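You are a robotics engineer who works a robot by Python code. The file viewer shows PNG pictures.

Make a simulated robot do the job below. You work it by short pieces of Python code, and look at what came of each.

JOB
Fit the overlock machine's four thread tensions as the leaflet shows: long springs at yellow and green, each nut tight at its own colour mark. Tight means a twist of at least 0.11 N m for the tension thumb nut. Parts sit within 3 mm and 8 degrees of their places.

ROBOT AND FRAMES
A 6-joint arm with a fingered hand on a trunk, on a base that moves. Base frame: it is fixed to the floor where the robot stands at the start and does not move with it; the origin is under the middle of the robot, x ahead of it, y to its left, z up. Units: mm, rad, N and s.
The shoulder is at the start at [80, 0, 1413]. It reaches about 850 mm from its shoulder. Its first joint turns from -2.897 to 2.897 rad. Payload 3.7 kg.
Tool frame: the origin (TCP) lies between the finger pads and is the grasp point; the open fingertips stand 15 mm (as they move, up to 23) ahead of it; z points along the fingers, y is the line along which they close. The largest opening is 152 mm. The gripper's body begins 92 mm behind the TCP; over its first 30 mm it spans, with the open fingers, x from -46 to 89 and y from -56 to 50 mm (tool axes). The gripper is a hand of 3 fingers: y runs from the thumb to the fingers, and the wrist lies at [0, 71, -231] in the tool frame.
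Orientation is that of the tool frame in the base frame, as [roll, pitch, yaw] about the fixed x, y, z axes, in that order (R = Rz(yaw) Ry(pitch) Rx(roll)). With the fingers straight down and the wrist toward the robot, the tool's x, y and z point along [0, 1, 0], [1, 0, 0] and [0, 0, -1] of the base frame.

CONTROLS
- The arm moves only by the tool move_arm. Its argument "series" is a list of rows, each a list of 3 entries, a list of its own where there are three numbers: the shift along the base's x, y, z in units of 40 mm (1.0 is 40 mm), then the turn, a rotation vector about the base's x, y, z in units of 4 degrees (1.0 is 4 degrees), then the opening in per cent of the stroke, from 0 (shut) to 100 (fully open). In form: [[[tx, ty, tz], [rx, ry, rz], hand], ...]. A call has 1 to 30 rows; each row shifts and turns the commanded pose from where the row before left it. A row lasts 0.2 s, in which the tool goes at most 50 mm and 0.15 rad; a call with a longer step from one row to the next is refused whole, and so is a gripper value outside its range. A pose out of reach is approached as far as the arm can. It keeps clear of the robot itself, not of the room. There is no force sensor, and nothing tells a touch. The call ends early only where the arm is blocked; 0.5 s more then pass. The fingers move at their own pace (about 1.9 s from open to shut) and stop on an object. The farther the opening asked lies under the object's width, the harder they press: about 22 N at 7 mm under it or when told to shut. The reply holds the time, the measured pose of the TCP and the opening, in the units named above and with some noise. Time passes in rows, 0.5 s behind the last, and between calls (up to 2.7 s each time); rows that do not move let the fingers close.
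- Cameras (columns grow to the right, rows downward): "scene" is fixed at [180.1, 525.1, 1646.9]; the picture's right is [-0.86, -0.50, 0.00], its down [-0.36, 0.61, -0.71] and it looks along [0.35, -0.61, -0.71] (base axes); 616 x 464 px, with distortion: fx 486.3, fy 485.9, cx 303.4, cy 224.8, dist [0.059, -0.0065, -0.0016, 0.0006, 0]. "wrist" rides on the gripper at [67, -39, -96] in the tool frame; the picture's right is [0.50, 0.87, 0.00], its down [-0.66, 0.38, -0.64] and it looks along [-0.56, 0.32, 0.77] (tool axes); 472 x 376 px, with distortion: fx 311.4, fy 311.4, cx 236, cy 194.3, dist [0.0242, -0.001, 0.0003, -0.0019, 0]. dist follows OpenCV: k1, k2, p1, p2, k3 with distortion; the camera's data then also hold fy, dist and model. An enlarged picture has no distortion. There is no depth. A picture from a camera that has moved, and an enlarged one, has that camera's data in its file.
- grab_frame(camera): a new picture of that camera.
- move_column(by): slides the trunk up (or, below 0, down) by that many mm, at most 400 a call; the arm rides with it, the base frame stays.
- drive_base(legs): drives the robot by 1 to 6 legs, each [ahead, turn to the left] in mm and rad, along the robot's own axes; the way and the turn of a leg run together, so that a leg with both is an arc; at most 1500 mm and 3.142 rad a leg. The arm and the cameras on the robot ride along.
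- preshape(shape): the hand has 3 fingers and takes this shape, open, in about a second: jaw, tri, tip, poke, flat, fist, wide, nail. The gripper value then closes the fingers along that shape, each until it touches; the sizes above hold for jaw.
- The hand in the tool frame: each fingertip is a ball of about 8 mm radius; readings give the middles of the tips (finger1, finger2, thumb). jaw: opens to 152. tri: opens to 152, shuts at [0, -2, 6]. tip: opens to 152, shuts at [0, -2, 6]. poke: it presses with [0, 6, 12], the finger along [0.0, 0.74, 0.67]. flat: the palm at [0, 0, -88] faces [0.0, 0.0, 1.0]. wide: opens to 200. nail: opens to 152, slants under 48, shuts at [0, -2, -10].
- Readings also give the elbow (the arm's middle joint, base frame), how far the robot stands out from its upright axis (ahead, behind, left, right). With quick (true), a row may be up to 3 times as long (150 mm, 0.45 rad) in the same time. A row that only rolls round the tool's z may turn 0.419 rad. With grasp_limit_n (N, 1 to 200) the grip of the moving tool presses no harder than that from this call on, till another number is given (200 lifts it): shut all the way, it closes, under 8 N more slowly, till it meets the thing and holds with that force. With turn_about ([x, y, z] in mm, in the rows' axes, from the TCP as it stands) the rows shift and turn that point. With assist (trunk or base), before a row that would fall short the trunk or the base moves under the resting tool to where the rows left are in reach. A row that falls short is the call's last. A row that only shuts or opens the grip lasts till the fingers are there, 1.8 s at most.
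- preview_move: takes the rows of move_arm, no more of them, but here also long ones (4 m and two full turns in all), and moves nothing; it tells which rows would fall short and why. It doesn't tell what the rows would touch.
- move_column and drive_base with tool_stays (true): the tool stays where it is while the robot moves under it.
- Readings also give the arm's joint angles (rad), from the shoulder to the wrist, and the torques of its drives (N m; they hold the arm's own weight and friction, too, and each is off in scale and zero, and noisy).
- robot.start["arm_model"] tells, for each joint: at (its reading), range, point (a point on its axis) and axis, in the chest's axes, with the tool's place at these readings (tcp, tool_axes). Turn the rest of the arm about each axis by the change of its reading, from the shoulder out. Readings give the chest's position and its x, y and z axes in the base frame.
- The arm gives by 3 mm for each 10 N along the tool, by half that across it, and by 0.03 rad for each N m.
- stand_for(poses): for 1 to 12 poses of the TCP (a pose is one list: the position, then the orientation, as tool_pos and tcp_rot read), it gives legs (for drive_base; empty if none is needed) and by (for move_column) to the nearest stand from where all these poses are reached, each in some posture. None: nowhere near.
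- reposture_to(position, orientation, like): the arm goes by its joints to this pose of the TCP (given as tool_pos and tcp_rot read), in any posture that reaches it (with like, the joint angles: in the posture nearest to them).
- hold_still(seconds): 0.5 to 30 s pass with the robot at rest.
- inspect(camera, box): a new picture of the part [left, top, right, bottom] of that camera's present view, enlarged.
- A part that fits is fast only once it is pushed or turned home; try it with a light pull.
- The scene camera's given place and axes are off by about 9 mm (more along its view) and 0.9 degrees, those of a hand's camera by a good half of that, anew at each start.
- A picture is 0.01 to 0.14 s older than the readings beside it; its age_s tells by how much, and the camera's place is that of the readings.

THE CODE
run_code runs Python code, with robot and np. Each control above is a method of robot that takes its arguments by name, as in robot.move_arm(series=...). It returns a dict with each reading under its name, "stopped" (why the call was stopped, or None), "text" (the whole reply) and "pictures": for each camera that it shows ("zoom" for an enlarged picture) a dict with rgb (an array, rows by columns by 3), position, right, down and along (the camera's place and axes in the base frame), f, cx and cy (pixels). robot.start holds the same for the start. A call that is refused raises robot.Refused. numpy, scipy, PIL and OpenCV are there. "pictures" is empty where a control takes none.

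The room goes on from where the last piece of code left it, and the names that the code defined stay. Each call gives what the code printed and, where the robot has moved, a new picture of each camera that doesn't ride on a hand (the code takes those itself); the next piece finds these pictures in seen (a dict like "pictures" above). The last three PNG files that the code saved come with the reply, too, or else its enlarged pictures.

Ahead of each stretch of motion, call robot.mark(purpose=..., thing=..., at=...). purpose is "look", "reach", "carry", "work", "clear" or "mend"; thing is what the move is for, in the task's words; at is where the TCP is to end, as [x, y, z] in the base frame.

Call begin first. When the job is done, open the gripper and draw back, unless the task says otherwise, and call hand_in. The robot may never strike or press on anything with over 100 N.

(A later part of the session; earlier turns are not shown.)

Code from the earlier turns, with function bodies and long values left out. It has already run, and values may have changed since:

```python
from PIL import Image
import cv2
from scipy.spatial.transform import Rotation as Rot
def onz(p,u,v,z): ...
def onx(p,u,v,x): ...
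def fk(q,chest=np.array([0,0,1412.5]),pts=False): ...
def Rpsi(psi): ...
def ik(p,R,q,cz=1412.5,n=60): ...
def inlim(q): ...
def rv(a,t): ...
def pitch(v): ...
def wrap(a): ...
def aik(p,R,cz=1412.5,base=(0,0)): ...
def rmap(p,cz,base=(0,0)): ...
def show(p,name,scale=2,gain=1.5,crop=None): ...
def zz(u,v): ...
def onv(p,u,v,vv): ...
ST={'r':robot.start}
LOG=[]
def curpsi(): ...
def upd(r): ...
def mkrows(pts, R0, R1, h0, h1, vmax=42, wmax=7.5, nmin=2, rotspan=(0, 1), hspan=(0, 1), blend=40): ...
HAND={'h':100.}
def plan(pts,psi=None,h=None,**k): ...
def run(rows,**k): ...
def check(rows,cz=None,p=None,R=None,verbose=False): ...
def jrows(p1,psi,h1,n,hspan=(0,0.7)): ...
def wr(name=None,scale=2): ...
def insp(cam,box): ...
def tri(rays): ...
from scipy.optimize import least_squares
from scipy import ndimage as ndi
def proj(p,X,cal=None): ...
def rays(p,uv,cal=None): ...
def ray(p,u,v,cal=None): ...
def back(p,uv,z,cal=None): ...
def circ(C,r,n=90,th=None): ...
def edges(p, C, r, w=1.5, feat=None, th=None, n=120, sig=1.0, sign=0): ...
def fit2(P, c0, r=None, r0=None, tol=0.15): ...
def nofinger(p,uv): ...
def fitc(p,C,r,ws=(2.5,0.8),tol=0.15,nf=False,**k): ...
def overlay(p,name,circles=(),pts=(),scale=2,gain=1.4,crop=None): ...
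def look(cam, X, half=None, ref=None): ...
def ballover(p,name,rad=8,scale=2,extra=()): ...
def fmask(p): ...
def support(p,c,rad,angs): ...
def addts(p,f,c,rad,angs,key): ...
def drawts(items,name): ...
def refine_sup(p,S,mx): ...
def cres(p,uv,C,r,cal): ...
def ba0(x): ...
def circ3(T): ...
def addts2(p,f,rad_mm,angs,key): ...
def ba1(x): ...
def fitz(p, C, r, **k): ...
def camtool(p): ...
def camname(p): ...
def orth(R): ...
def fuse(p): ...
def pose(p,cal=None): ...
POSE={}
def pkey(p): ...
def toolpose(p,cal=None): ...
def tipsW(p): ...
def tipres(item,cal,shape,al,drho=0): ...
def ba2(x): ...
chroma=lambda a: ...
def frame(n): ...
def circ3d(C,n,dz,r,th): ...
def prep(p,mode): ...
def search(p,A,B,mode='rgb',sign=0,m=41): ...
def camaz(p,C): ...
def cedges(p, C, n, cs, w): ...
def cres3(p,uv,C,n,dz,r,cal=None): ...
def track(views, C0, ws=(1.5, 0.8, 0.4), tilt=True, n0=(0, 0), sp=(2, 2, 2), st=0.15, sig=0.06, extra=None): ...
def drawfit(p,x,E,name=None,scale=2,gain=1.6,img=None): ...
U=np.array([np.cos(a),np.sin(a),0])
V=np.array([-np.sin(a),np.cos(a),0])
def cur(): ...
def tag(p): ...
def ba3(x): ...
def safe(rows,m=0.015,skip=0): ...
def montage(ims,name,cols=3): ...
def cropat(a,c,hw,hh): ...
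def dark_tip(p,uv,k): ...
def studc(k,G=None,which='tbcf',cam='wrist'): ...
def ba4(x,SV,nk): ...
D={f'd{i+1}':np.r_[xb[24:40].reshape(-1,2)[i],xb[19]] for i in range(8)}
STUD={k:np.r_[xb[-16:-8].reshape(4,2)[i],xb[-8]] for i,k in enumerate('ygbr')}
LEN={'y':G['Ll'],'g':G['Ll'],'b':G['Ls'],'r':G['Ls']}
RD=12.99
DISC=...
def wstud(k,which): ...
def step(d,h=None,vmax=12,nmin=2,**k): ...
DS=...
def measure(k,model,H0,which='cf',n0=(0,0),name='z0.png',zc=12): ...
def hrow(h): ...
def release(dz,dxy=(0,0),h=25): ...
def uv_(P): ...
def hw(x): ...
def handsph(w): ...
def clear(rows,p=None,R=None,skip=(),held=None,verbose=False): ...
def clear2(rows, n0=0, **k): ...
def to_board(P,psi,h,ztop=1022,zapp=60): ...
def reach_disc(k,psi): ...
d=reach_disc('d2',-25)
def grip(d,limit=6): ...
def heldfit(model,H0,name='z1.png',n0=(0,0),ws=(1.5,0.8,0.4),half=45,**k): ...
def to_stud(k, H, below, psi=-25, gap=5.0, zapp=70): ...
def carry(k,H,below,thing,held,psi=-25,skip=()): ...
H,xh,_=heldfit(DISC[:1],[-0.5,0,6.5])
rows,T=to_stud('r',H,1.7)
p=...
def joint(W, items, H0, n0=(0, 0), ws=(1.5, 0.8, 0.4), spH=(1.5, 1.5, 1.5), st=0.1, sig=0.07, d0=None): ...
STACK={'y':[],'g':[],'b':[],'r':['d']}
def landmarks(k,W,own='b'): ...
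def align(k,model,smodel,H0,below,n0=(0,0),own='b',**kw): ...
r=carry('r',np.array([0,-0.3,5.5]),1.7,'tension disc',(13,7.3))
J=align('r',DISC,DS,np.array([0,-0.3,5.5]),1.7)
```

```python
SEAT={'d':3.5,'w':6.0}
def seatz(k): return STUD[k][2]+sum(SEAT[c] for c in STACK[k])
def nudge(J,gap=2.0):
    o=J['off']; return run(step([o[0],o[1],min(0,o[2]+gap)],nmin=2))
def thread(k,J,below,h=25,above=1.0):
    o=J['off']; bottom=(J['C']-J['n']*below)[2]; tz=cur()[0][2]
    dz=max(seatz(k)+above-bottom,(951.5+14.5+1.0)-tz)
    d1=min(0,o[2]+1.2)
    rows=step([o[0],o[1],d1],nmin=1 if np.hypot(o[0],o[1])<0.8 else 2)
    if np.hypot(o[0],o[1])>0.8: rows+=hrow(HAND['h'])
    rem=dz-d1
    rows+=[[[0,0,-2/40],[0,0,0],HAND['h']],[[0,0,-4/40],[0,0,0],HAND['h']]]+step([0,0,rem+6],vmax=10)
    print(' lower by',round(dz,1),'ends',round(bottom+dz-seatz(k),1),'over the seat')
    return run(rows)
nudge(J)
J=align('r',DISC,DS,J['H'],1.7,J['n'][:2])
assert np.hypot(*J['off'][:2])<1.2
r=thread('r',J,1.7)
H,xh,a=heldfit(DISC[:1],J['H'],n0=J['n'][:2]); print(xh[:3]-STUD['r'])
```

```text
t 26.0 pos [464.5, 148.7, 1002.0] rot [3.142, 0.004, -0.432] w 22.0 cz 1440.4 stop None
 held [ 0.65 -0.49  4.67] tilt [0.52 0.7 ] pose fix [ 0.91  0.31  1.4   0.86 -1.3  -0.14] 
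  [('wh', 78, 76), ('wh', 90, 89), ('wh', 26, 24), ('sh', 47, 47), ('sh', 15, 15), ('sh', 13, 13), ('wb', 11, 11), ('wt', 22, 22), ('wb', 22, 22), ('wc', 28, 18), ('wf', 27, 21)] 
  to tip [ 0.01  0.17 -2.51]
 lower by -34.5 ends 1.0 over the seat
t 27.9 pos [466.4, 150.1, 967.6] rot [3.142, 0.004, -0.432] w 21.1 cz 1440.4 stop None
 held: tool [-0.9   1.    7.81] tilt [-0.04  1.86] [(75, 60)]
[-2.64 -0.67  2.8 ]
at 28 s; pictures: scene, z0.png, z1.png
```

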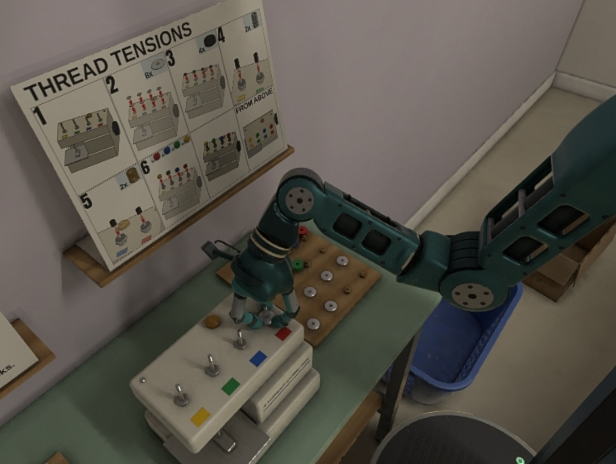

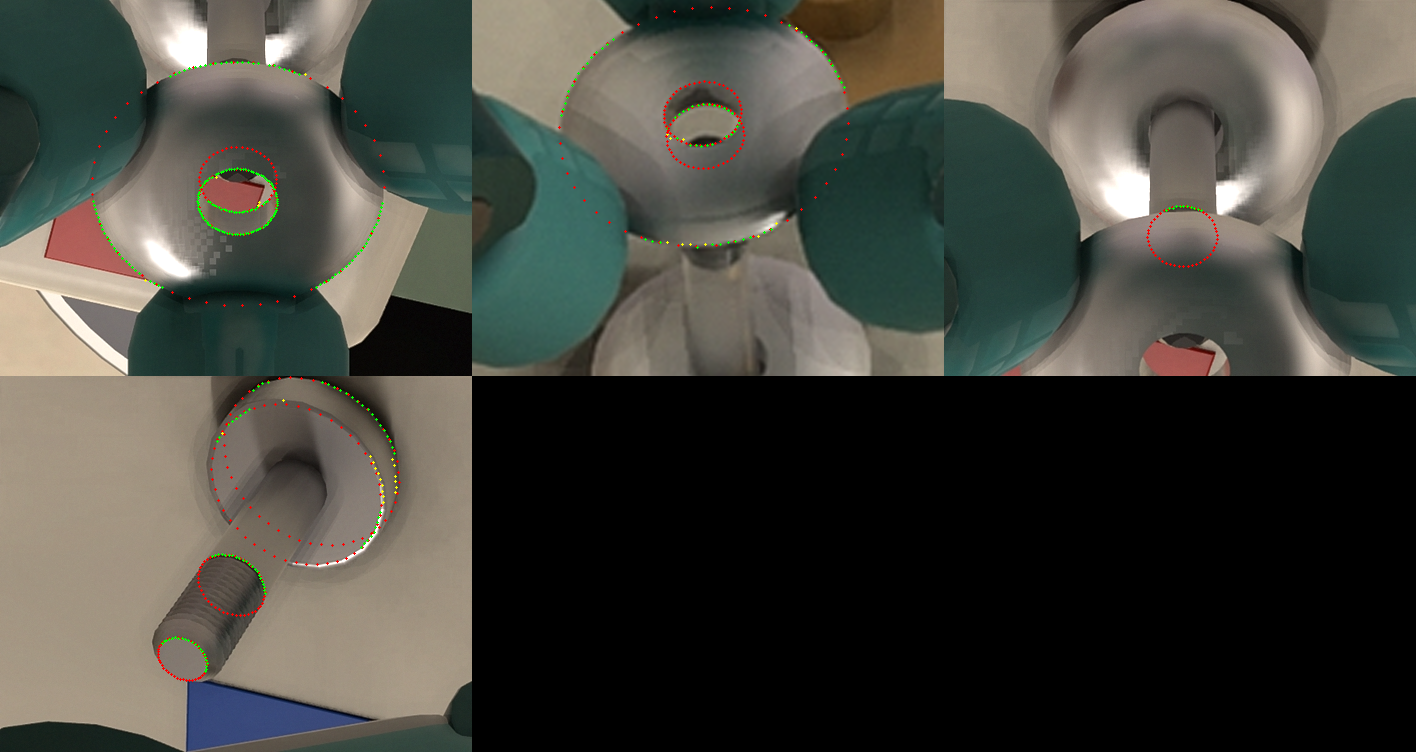

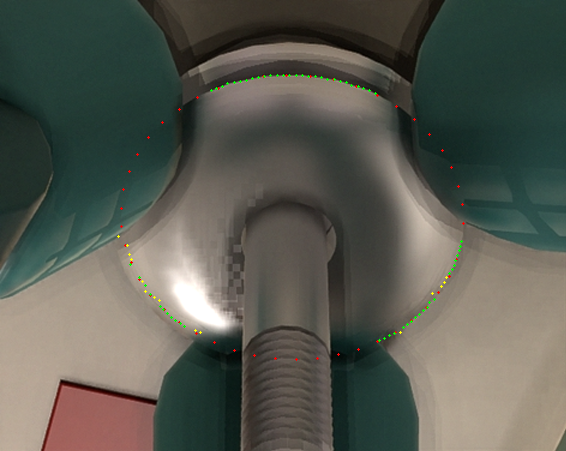

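```python
def reach_disc(k,psi,letgo=True):
    if letgo:
        robot.mark(purpose='clear',thing='tension disc',at=[float(v) for v in cur()[0]]); run(hrow(25))
    P=D[k]+[0,0,6.5]; rows=safe(to_board(P,psi,25,ztop=ZT['v'])); c=clear2(rows,2); print(c); assert min(c.values())>4
    robot.mark(purpose='reach',thing='tension disc',at=[float(v) for v in P])
    run(rows)
    W=wr(); t,Rt=toolpose(W); p=look('wrist',t+Rt@[0,0,6],ref=W,half=50)
    full=[dict(dz=0,r=RD,mode='both',nf=True,step=3)]
    xx,E,info,sd=track([(p,full)],D[k],ws=(3,1.2,0.5),tilt=False,sp=(2,2,1)); H=Rt.T@(xx[:3]-t); print(' disc in tool',H,info,'world',xx[:3]-D[k]); drawfit(p,xx,E,'z2.png',scale=1)
    d=Rt@(H-[-0.3,0,6.3]); d[2]*=0.6; assert np.linalg.norm(d)<4 and info[0][1]>60
    return d
ZT={'v':1022}
def fetch_disc(dk,k,psi=-25,letgo=True):
    d=reach_disc(dk,psi,letgo); r=grip(d); assert 18<r['gripper_width']<27
    H,xh,_=heldfit(DISC[:1],[-0.3,0,6.0],sp=(1,1,1)); assert np.abs(xh[3:]).max()<0.15
    r=carry(k,H,1.7,'tension disc',(13,7.3)); assert 18<r['gripper_width']<27
    return align(k,DISC,DS,H,1.7)
STACK['r'].append('d')
J=fetch_disc('d3','b')
```

```text
t 29.0 pos [466.4, 150.1, 967.4] rot [3.142, 0.004, -0.432] w 36.6 cz 1440.4 stop None
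{'studr': 12.5, 'studb': 25.0, 'head': 46.1, 'wheel': 50.2, 'knob': 56.2}
t 31.9 pos [429.3, -29.5, 809.0] rot [-3.138, -0.001, -0.441] w 37.4 cz 1440.4 stop None
 disc in tool [-0.48 -1.49  6.82] [(112, 112)] world [-0.88 -0.16  0.08]
t 33.6 pos [429.6, -27.8, 810.1] rot [-3.138, -0.002, -0.441] w 21.9 cz 1440.4 stop None
 held: tool [-0.92  0.43  6.35] tilt [-0.26  1.87] [(84, 84)]
{'studg': 16.3, 'studr': 21.6, 'knob': 39.9, 'head': 41.0, 'wheel': 53.4}
t 36.7 pos [477.3, 209.1, 1007.6] rot [-3.14, -0.001, -0.442] w 21.9 cz 1440.4 stop None
 held [-0.75  0.41  6.03] tilt [-1.22  0.46] pose fix [ 0.47  0.23  0.44  0.59  0.96 -0.3 ] 
  [('wh', 83, 82), ('wh', 87, 84), ('wh', 26, 24), ('sh', 20, 12), ('sh', 11, 7), ('sh', 6, 2), ('wb', 8, 3), ('wc', 14, 7), ('wf', 12, 4), ('wt', 1, 0), ('wb', 0, 0), ('wt', 5, 2), ('wb', 8, 4), ('wc', 6, 1), ('wf', 8, 3)] 
  to tip [ 0.15 -0.05 -5.45]
at 37 s; pictures: scene, z2.png, z1.png, z0.png
```

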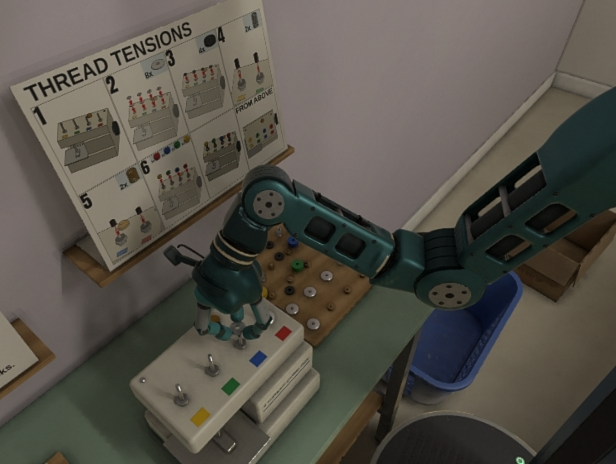

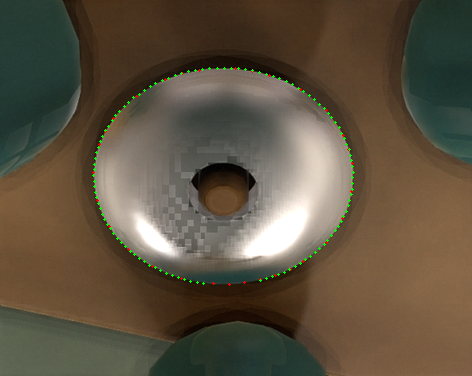

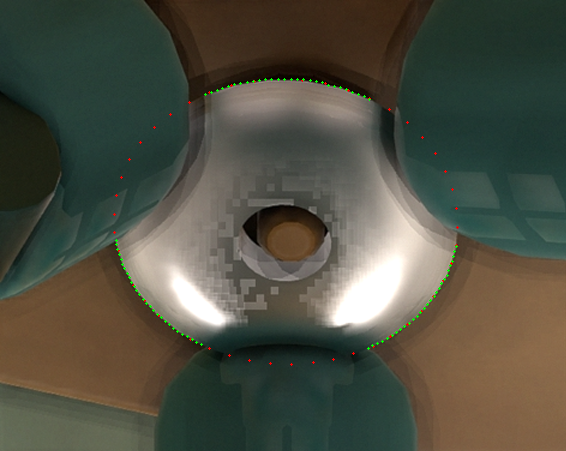

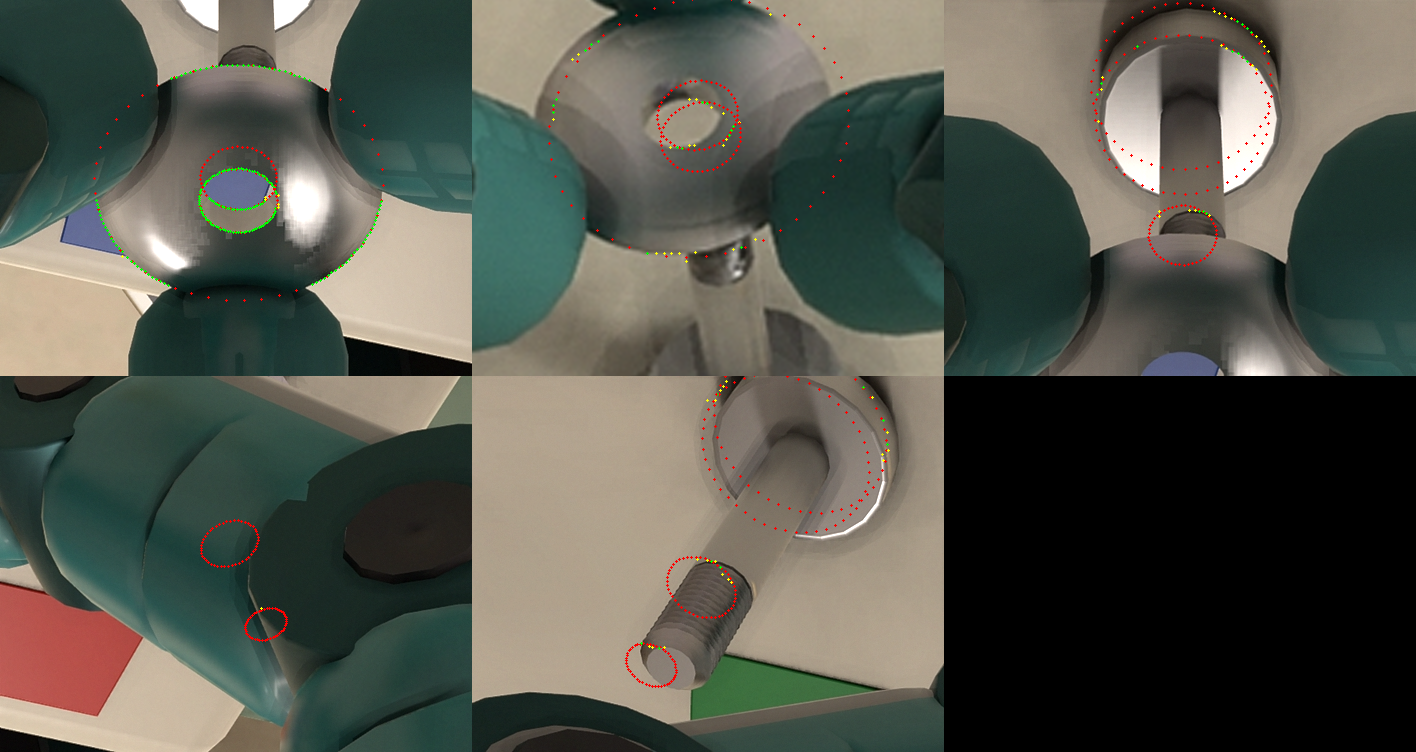

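```python
def grads(p,mode):
    c=p.setdefault('_c',{})
    if ('g',mode) not in c:
        a=ndi.gaussian_filter(prep(p,mode),(0.8,0.8,0)); c[('g',mode)]=(np.gradient(a,axis=1),np.gradient(a,axis=0))
    return c[('g',mode)]
def scoremap(p,C,n,css,rad):
    S=np.zeros((2*rad+1,2*rad+1)); N=0
    for cs in css:
        th=np.radians(np.concatenate([np.arange(a,b,max(cs.get('step',3.),4)) for a,b in cs.get('arcs',[(0,360)])]))+camaz(p,C)
        P=proj(p,circ3d(C,n,cs['dz'],cs['r'],th)); T=proj(p,circ3d(C,n,cs['dz'],cs['r'],th+0.01))-P; O=proj(p,circ3d(C,n,cs['dz'],cs['r']+0.1,th))-P
        Nn=np.c_[-T[:,1],T[:,0]]; Nn/=np.linalg.norm(Nn,axis=1)[:,None]; Nn*=np.sign((Nn*O).sum(1))[:,None]
        gx,gy=grads(p,cs.get('mode','rgb')); H,Wd=gx.shape[:2]; pad=((rad,rad),(rad,rad),(0,0)); gx=np.pad(gx,pad); gy=np.pad(gy,pad)
        for q,m in zip(P.round().astype(int),Nn):
            if not(0<=q[0]<Wd and 0<=q[1]<H): continue
            a=gx[q[1]:q[1]+2*rad+1,q[0]:q[0]+2*rad+1]; b=gy[q[1]:q[1]+2*rad+1,q[0]:q[0]+2*rad+1]
            g=a*m[0]+b*m[1]; tg=np.linalg.norm(-a*m[1]+b*m[0],axis=2); sg=cs.get('sign',0)
            g=np.linalg.norm(g,axis=2) if sg==0 else np.maximum(0,sg*g.sum(2)/np.sqrt(g.shape[2]))
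            S+=np.tanh(np.maximum(0,g-1.5*tg)/5); N+=1
    return S,N
def coarse(items,C,n,span=(3.5,3.5,2.5),pw=0.3,held_only=False):
    gr=np.stack(np.meshgrid(*[np.arange(-s,s+.01,0.14) for s in span],indexing='ij'),-1).reshape(-1,3); tot=-pw*(gr**2).sum(1)
    for p,css,A in items:
        w=camname(p)=='wrist'
        if w and A is None and not held_only: continue
        X=C if A is None else A; Xm=X+[0,0,np.mean([c['dz'] for c in css])]
        Jc=np.array([proj(p,Xm+e)[0]-proj(p,Xm)[0] for e in np.eye(3)])*(1 if A is None else -1)
        sh=gr@Jc; rad=int(np.abs(sh).max())+2; S,N=scoremap(p,X,n if A is None else [0,0,1.],css,rad)
        tot+=ndi.map_coordinates(S,[sh[:,1]+rad,sh[:,0]+rad],order=1)
    return gr[np.argmax(tot)]
def landmarks(k,W,own='b'):
    items=[]; i='rbgy'.index(k)
    p=look('wrist',STUD[k]+[0,0,LEN[k]-(14 if STACK[k] else 25)],ref=W,half=45)
    css=wstud(k,own+('' if STACK[k] else 'cf'))
    for c in css:
        if c['id']=='b': c['arcs']=[(-50,51)]
    if css: items.append((p,css,STUD[k]))
    if i<3 and 'n' not in STACK['rbgy'[i+1]]:
        n='rbgy'[i+1]; which=('t' if 's' in STACK[n] else 'tb')+('' if STACK[n] else 'f')
        p=look('wrist',STUD[n]+[0,0,LEN[n]-(10 if STACK[n] else 22)],ref=W,half=50); css=wstud(n,which)
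        for c in css: c['nf']=True
        items.append((p,css,STUD[n]))
    return items
def align(k,model,smodel,H0,below,n0=(0,0),own='b',extra=None,hk={},**kw):
    W=wr(); POSE[pkey(W)]=fuse(W); t,Rt=toolpose(W)
    HP=look('wrist',t+Rt@H0,ref=W,half=45)
    xh,E,info,sd=track([(HP,model)],t+Rt@H0,n0=n0,**hk)
    HS=look('scene',xh[:3]-[0,0,10])
    items=[(HP,model,None),(HS,smodel,None)]+landmarks(k,W,own)+(extra(W) if extra else [])
    d0=coarse(items,xh[:3],[xh[3],xh[4],1])
    J=joint(W,items,Rt.T@(xh[:3]-t),xh[3:],d0=d0,ws=(0.8,0.5,0.35),**kw)
    montage(J['ims'],'z0.png',3); J['off']=STUD[k]+[0,0,LEN[k]]-(J['C']-J['n']*below)
    q=lambda f:sum(i[2] for i in J['info'] if f(i[0]))/max(1,sum(i[1] for i in J['info'] if f(i[0])))
    J['q']=min(q(lambda s:s=='wh'),q(lambda s:s[0]=='s'),q(lambda s:s[0]=='w' and s!='wh'))
    print(' held',J['H'],'tilt',np.degrees(J['n'][:2]),'coarse',d0,'pose fix',J['d'],'\n ',J['info'],'\n  to tip',J['off'],'quality',round(J['q'],2)); return J
J=align('b',DISC,DS,J['H'],1.7)
```

```text
held [-0.92  0.51  6.29] tilt [-1.01  0.47] coarse [1.68 1.26 1.84] pose fix [ 1.56  1.24  1.85 -0.64 -0.25  2.06] 
  [('wh', 81, 80), ('wh', 89, 82), ('wh', 26, 24), ('sh', 46, 45), ('sh', 18, 18), ('sh', 13, 13), ('wb', 17, 17), ('wc', 38, 38), ('wf', 36, 36), ('wt', 22, 22), ('wb', 22, 22), ('wf', 31, 28)] 
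  to tip [-0.76 -1.04 -6.61] quality 0.95
at 37 s; pictures: z0.png
```

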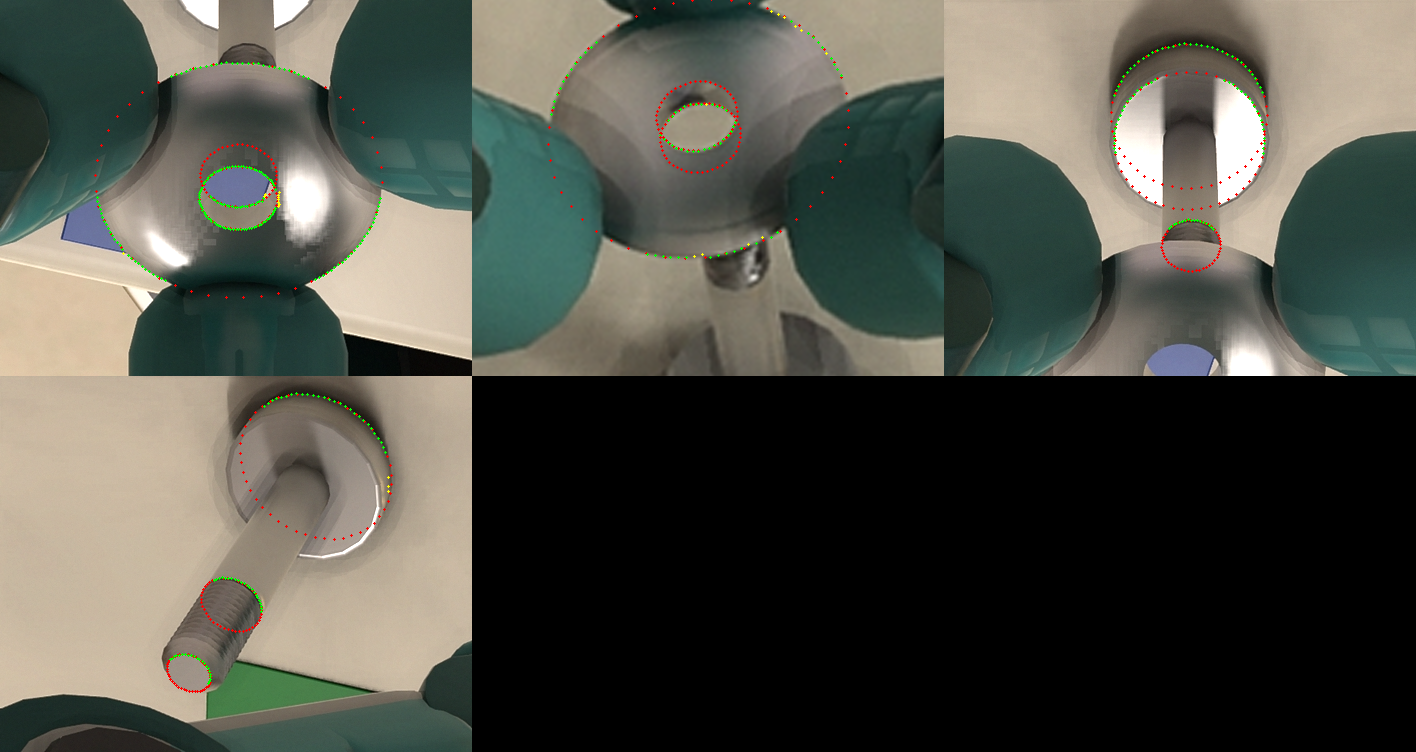

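```python
def after(k,J,z=None):
    W=wr(); t,Rt=toolpose(W); C=t+Rt@J['H']
    a1=overlay(look('wrist',C,ref=W,half=55),None,[(C,3.5)],scale=1); a2=overlay(look('scene',STUD[k]+[0,0,12]),None,scale=1)
    montage([a1,a2],'z1.png',2); print(' TCP',t,'w',ST['r']['gripper_width'])
assert J['q']>0.75 and np.hypot(*J['off'][:2])<3
r=thread('b',J,1.7); after('b',J)
```

```text
lower by -41.6 ends 1.5 over the seat
t 39.0 pos [478.0, 207.6, 966.8] rot [-3.138, -0.002, -0.441] w 22.4 cz 1439.9 stop None
 TCP [478.03 207.45 966.15] w 22.4
at 39 s; pictures: scene, z1.png
```

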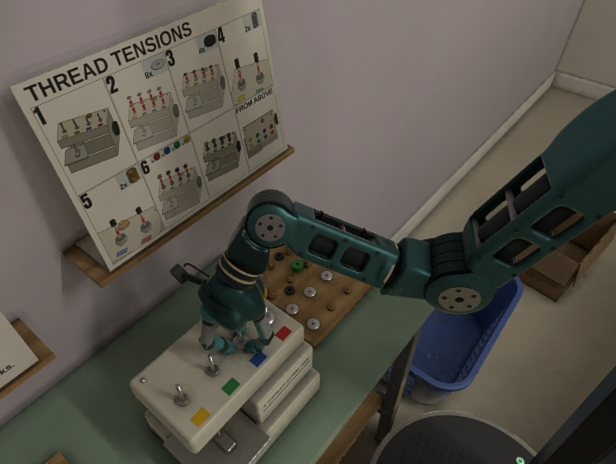

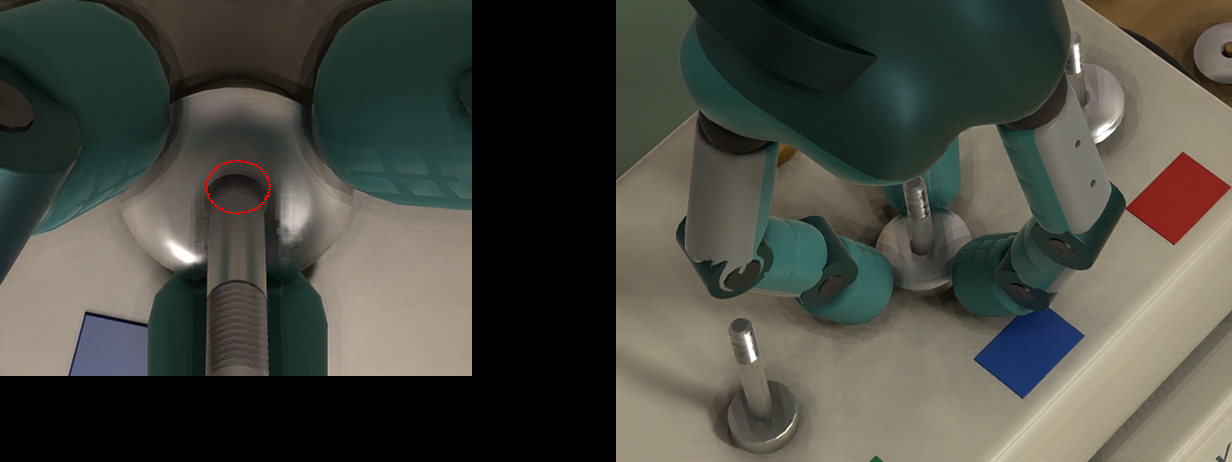

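```python
for h in (14,21,25): print(h,clear(hrow(h)))
W=wr('z0.png'); t,Rt=toolpose(W)
S,rad=handsph(22); X=t+S@Rt.T
ps=look('scene',STUD['g']+[0,0,40]); a=overlay(ps,None,scale=2)
for q in (W,ps):
    a=overlay(q,None,scale=2); o,R=pose(q)
    for c,r_ in zip(X[:18],rad[:18]):
        if (c-o)@R[:,2]>30: cv2.circle(a,tuple(int(v) for v in proj(q,c)[0]*2),int(2*r_*q['f']/((c-o)@R[:,2])),(255,255,0),1)
    Image.fromarray(a).save('z0.png' if q is W else 'z1.png')
```

```text
14 {'head': 0.1, 'studg': 1.8, 'studb': 6.8, 'knob': 18.3, 'studr': 28.7}
21 {'head': 0.1, 'studg': 1.4, 'studb': 12.2, 'knob': 17.1, 'studr': 28.1}
25 {'head': 0.1, 'studg': 1.3, 'studb': 15.2, 'knob': 16.9, 'studr': 28.0}
at 39 s; pictures: z0.png, z1.png
```

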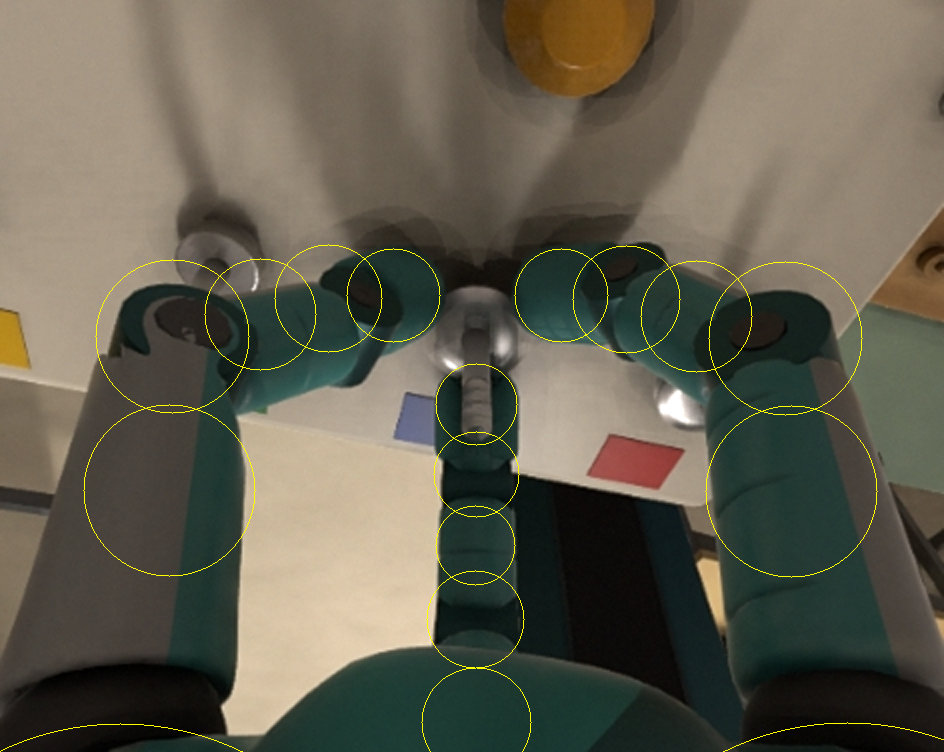

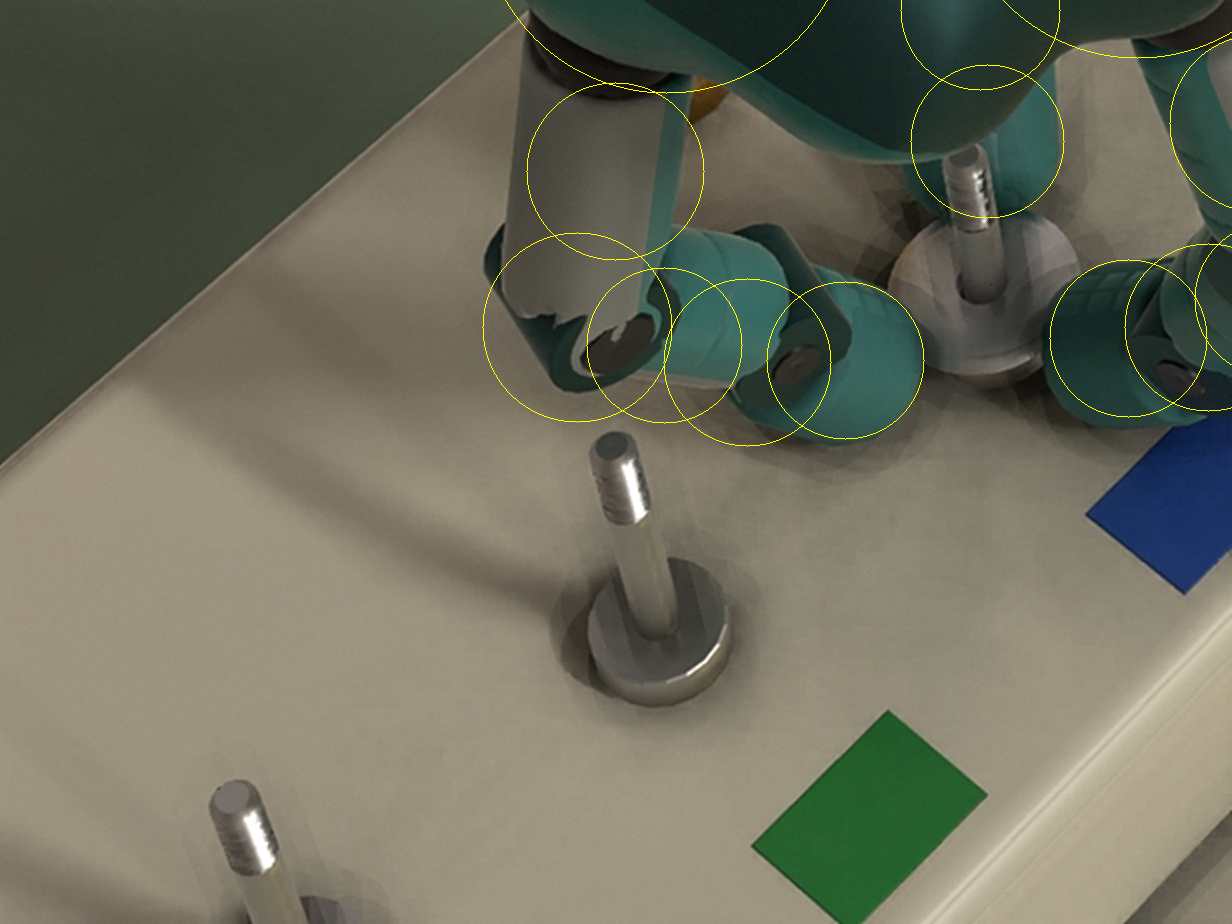

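```python
BIAS=np.array([1.0,0.9,1.3])
_to_stud=to_stud
def to_stud(k,H,below,psi=-34,gap=5.0,zapp=70):
    p0=cur()[0]; T=STUD[k]+[0,0,LEN[k]+gap+below]-Rpsi(psi)@H-BIAS
    ztop=max(T[2]+16,1026 if k=='r' else 1030 if k=='b' else 1036)
    edge=U*(0.5*(p0@U+T@U))+V*max(110,min(p0@V,120)); edge[2]=ztop
    pts=[p0+[0,0,zapp+(90 if p0@V>40 else 0)],edge,np.r_[T[:2],ztop],T]
    return plan(pts,psi=psi,blend=60,rotspan=(0.25,0.85)),T
def fetch_disc(dk,k,psi=-34,psi2=-34):
    d=reach_disc(dk,psi); r=grip(d); assert 18<r['gripper_width']<27
    H,xh,_=heldfit(DISC[:1],[-0.3,0,6.0],sp=(1,1,1)); assert np.abs(xh[3:]).max()<0.15
    r=carry(k,H,1.7,'tension disc',(13,7.3),psi=psi2); assert 18<r['gripper_width']<27
    return align(k,DISC,DS,H,1.7)
def finish(k,J,c='d',below=1.7):
    assert J['q']>0.7 and np.hypot(*J['off'][:2])<3 and J['off'][2]<-1.5
    r=thread(k,J,below); after(k,J); STACK[k].append(c)
STACK['b'].append('d'); ZT['v']=1026
J=fetch_disc('d4','b',psi=-52)
```

```text
t 40.2 pos [478.2, 207.7, 966.7] rot [-3.138, -0.002, -0.441] w 38.4 cz 1439.9 stop None
{'wheel': 4.8, 'studb': 14.2, 'studg': 21.1, 'studr': 22.6, 'body': 29.8}
t 43.2 pos [439.7, 30.3, 807.6] rot [3.133, 0.003, -0.904] w 39.3 cz 1439.9 stop None
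 disc in tool [ 1.11 -0.07  4.55] [(119, 118)] world [-0.37 -0.44 -0.21]
t 45.0 pos [441.1, 28.6, 809.4] rot [3.135, 0.003, -0.904] w 23.2 cz 1439.9 stop None
 held: tool [-0.35  0.6   5.63] tilt [-0.17  0.92] [(82, 82)]
{'wheel': 7.2, 'studg': 19.2, 'studr': 22.1, 'body': 32.2, 'head': 33.7}
t 47.8 pos [477.3, 208.9, 1005.4] rot [3.14, 0.0, -0.594] w 22.8 cz 1441.1 stop None
 held [0.05 0.68 5.58] tilt [ 0.42 -0.22] coarse [1.12 0.   1.  ] pose fix [ 1.33  0.18  1.48  1.25 -0.62  0.38] 
  [('wh', 79, 76), ('wh', 89, 79), ('wh', 26, 26), ('sh', 36, 35), ('sh', 18, 17), ('sh', 13, 13), ('wb', 15, 15), ('wt', 4, 1), ('wb', 22, 22), ('wf', 29, 26)] 
  to tip [-1.05  0.38 -4.85] quality 0.91
at 48 s; pictures: scene, z2.png, z1.png, z0.png
```

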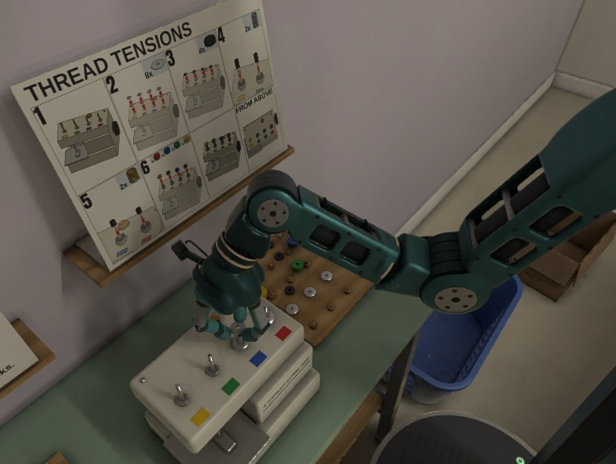

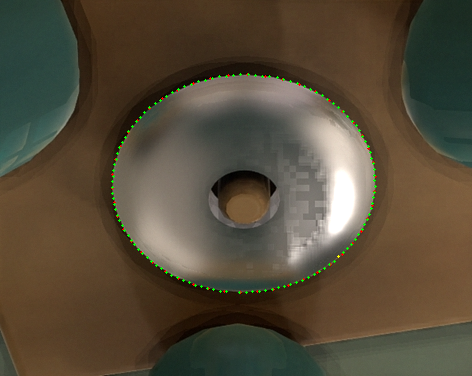

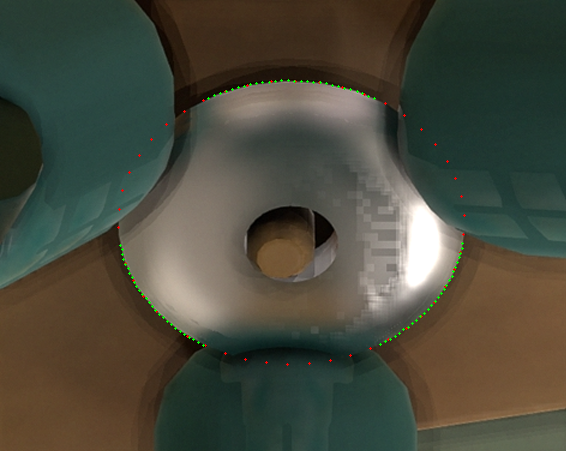

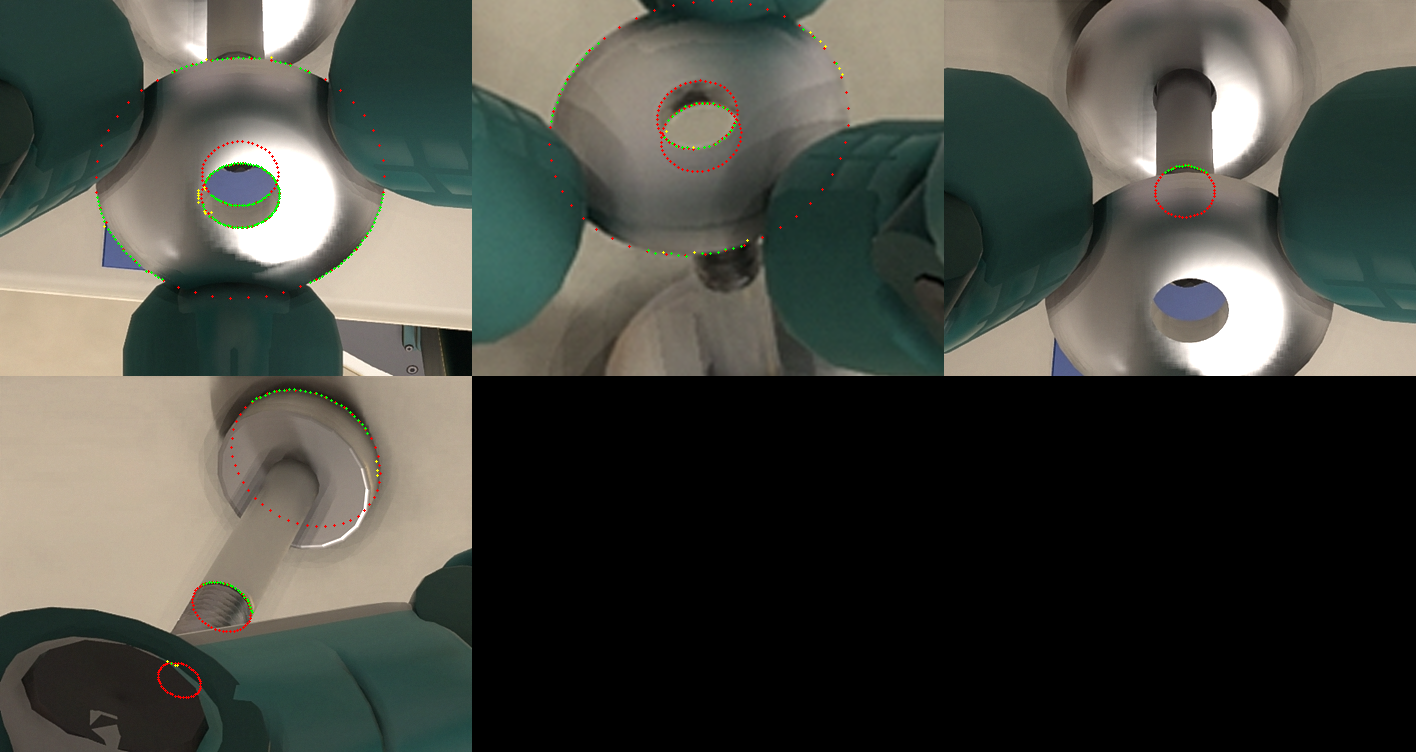

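```python
finish('b',J)
```

```text
lower by -36.8 ends 1.0 over the seat
t 50.0 pos [476.6, 208.6, 966.9] rot [-3.141, -0.002, -0.594] w 23.6 cz 1440.7 stop None
 TCP [476.85 208.43 967.58] w 23.6
at 50 s; pictures: scene, z1.png
```

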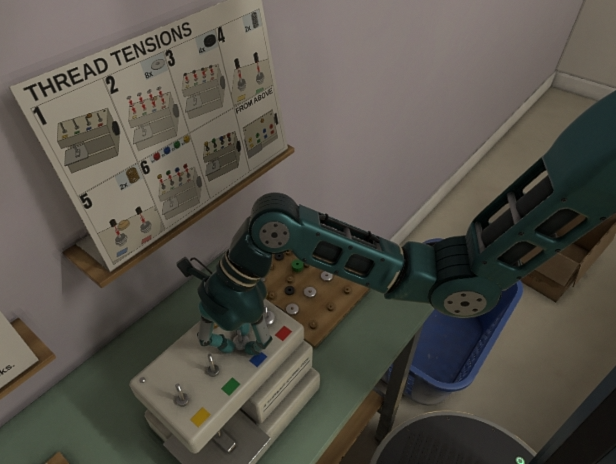

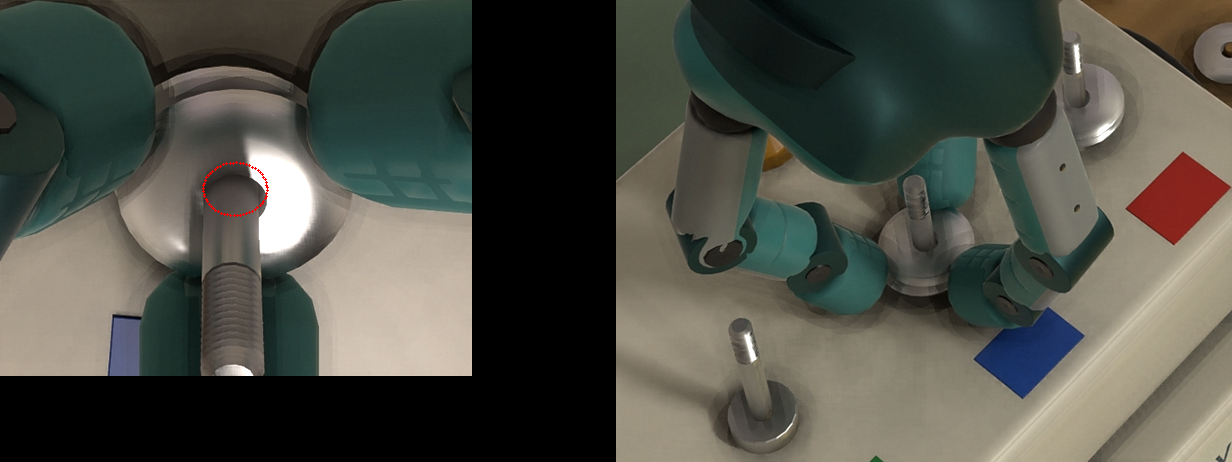

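```python
J=fetch_disc('d7','g'); finish('g',J)
```

```text
t 51.2 pos [476.5, 208.6, 966.8] rot [-3.141, -0.002, -0.594] w 38.5 cz 1440.7 stop None
{'studb': 14.7, 'studr': 23.8, 'studg': 23.8, 'shelf': 31.3, 'leaflet': 41.7}
t 54.4 pos [486.6, -38.8, 809.6] rot [-3.141, 0.0, -0.594] w 38.7 cz 1440.7 stop None
 disc in tool [-1.    0.13  6.98] [(113, 113)] world [-0.57 -0.42 -0.34]
t 56.1 pos [485.6, -39.6, 810.6] rot [-3.141, 0.0, -0.594] w 23.7 cz 1440.7 stop None
 held: tool [ 0.04 -1.18  6.78] tilt [1.27 2.98] [(82, 82)]
{'study': 24.0, 'studr': 28.5, 'studb': 29.8, 'shelf': 31.1, 'leaflet': 41.2}
t 59.6 pos [485.0, 267.7, 1013.6] rot [-3.141, -0.002, -0.594] w 0.2 cz 1440.8 stop None
Traceback (most recent call last):
  File "code57", line 1, in <module>
    J=fetch_disc('d7','g'); finish('g',J)
  File "code55", line 12, in fetch_disc
    r=carry(k,H,1.7,'tension disc',(13,7.3),psi=psi2); assert 18<r['gripper_width']<27
                                                              ^^^^^^^^^^^^^^^^^^^^^^^^
AssertionError
at 60 s; pictures: scene, z2.png, z1.png
```

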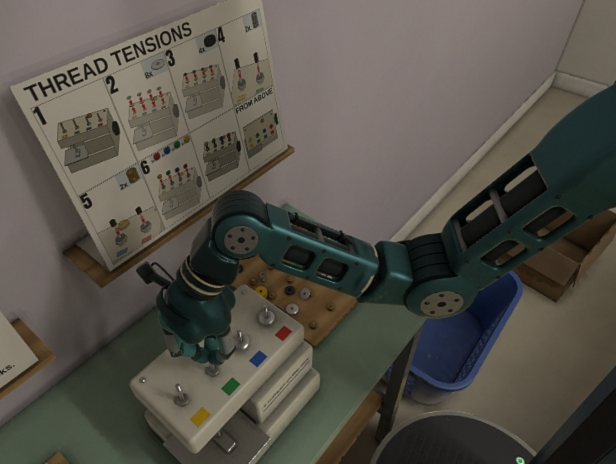

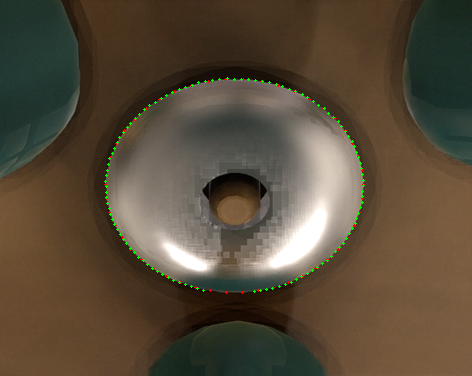

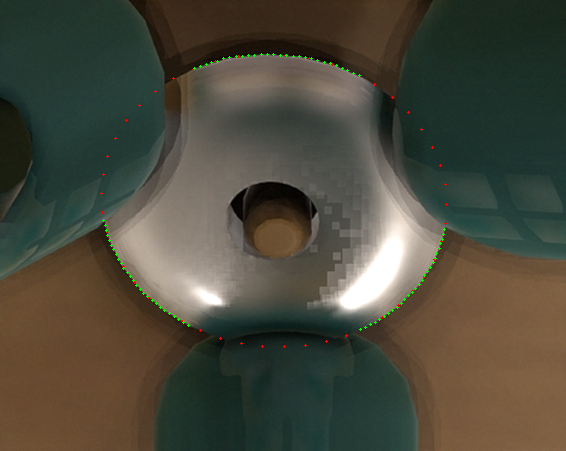

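```python
p=look('scene',D['d7']); overlay(p,'z0.png',[(D['d7'],RD)],scale=2)
print(LOG[-2]['fingertips'],LOG[-3]['fingertips']); 
for r in LOG:
    if 18<r['gripper_width']<27 and r['tool_pos'][2]<815: print(r['time_s'],r['gripper_width'],r['fingertips'],circ3(r['fingertips']))
```

```text
[[14.8, 9.3, 4.8], [-16.3, 8.6, 7.7], [0.1, -18.3, 4.8]] [[23.0, 14.4, 6.0], [-22.9, 13.1, 5.8], [-0.1, -26.4, 5.9]]
7.7 20.7 [[15.6, 8.9, 6.0], [-16.6, 9.8, 5.9], [-0.4, -18.6, 6.0]] (array([-0.76,  0.01]), np.float64(18.6180393148966))
22.2 21.6 [[16.0, 8.7, 5.7], [-14.9, 8.6, 5.9], [-0.2, -19.3, 6.3]] (array([ 0.58, -1.07]), np.float64(18.25104525692901))
33.6 21.9 [[16.3, 8.9, 6.4], [-17.2, 10.2, 6.3], [0.0, -17.8, 6.0]] (array([-0.78,  1.  ]), np.float64(18.818919503732285))
45.0 23.2 [[15.7, 8.8, 5.0], [-15.7, 9.1, 5.9], [0.1, -18.9, 5.9]] (array([-0.09, -0.55]), np.float64(18.351204224489784))
56.1 23.7 [[14.8, 9.3, 4.8], [-16.3, 8.6, 7.7], [0.1, -18.3, 4.8]] (array([-0.54, -0.24]), np.float64(18.06863590679593))
at 60 s; pictures: z0.png
```

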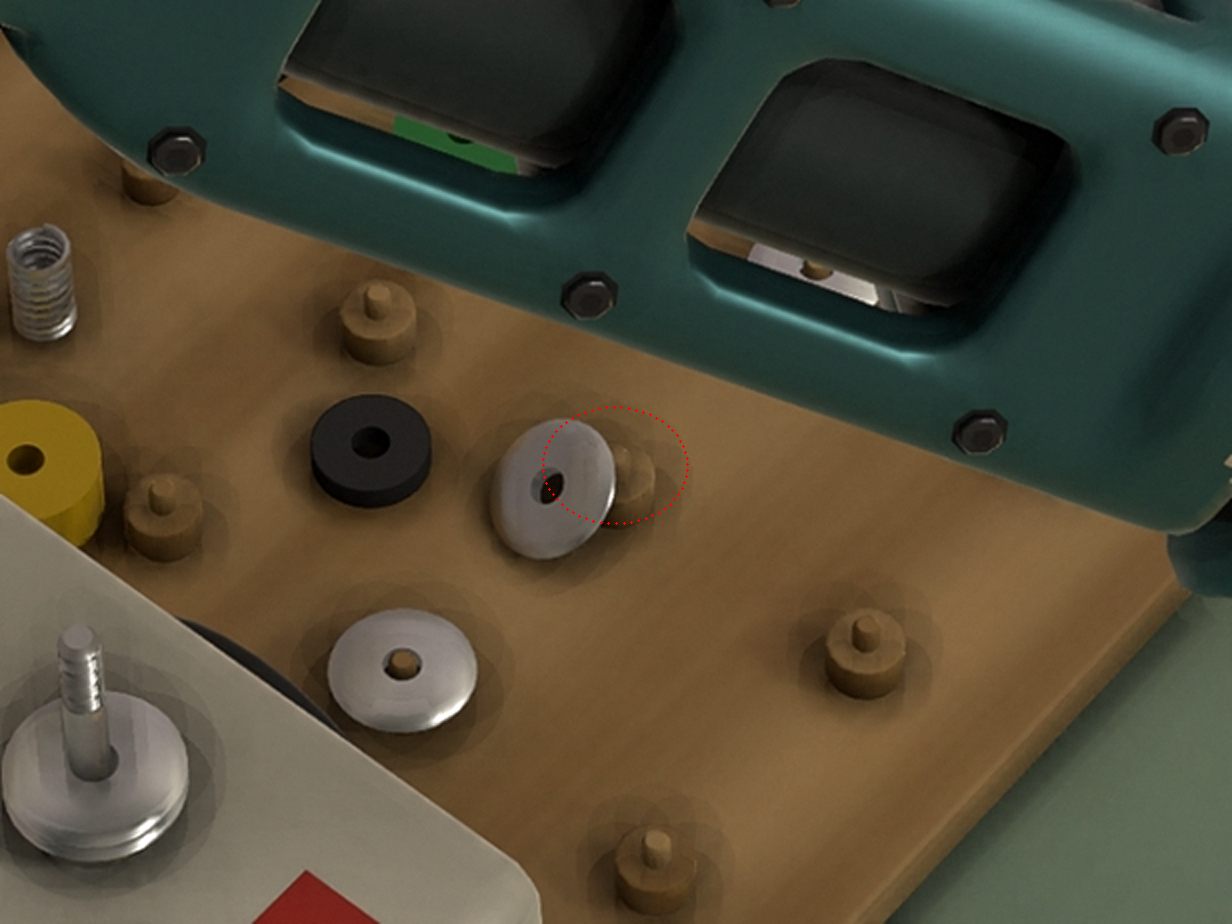

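```python
def reach_disc(k,psi,letgo=True):
    if letgo:
        robot.mark(purpose='clear',thing='tension disc',at=[float(v) for v in cur()[0]]); run(hrow(25))
    P=D[k]+[-0.4,-0.6,5.2]; rows=safe(to_board(P,psi,25,ztop=ZT['v']))
    for r_ in rows: r_[2]=25.
    c=clear2(rows,2); print(c); assert min(c.values())>4
    robot.mark(purpose='reach',thing='tension disc',at=[float(v) for v in P])
    run(rows)
    W=wr(); t,Rt=toolpose(W); p=look('wrist',t+Rt@[0,0,6],ref=W,half=50)
    full=[dict(dz=0,r=RD,mode='both',nf=True,step=3)]
    xx,E,info,sd=track([(p,full)],D[k],ws=(3,1.2,0.5),tilt=False,sp=(2,2,1.5)); H=Rt.T@(xx[:3]-t); print(' disc in tool',H,info,'world',xx[:3]-D[k]); drawfit(p,xx,E,'z2.png',scale=1)
    d=Rt@(H-[-0.1,0,4.9]); assert np.linalg.norm(d)<4 and info[0][1]>60
    return d
def griplift(d,limit=6,thing='tension disc',lift=(2,3,4)):
    d=np.array(d); rows=[]
    if np.linalg.norm(d)>0.6: rows+=step(d,nmin=1)+hrow(HAND['h'])
    rows+=hrow(0)*3+[[[0,0,z/40],[0,0,0],0] for z in lift]
    return run(rows,grasp_limit_n=limit)
def fetch_disc(dk,k,psi=-34,psi2=-34,letgo=True):
    d=reach_disc(dk,psi,letgo); r=griplift(d); print(r['fingertips']); assert 18<r['gripper_width']<27
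    H,xh,_=heldfit(DISC,[-0.1,0,5.0],sp=(1,1,1.5)); assert np.abs(xh[3:]).max()<0.12 and H[2]<7.2
    r=carry(k,H,1.7,'tension disc',(13,7.3),psi=psi2); assert 18<r['gripper_width']<27
    return align(k,DISC,DS,H,1.7)
PL=p
FULL=[dict(dz=0,r=RD,mode='rgb',step=4),dict(dz=1.81,r=3.475,wmax=0.8,step=10)]
C0=onz(PL,553/2,488/2,800); print(C0,C0-D['d7'])
best=None
for az in range(0,360,30):
    n0=0.5*np.array([np.cos(np.radians(az)),np.sin(np.radians(az))])
    xx,E,info,sd=track([(PL,FULL)],C0,ws=(1.5,1,0.5),n0=n0,st=0.3,sp=(2,2,0.5))
    if best is None or info[0][1]+info[1][1]>best[0]: best=(info[0][1]+info[1][1],xx,E,info)
_,XL,E,info=best; print(XL,info,np.degrees(np.arctan(np.hypot(*XL[3:]))),np.degrees(np.arctan2(XL[4],XL[3])))
Image.fromarray(cropat(drawfit(PL,XL,E,scale=5),proj(PL,C0)[0]*5,400,300)).save('z0.png')
ZT['v']=1034
rows=to_board(D['d8']+[0,0,5.2],-60,25,ztop=1034); print(check(rows),clear2(rows,2))
```

```text
[494.32 -30.39 800.  ] [ 7.99  8.26 -2.77]
[494.59 -30.43 799.98   0.38   0.57] [(89, 86), (34, 30)] 34.54642125233354 56.2730883153703
[0.25 0.25 0.27 0.29 0.31 0.32 0.32 0.42 0.45 0.46 0.49 0.55 0.61 0.64] {'wheel': 23.3, 'studg': 27.5, 'studr': 29.3, 'studb': 32.0, 'shelf': 35.3}
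at 60 s; pictures: z0.png
```

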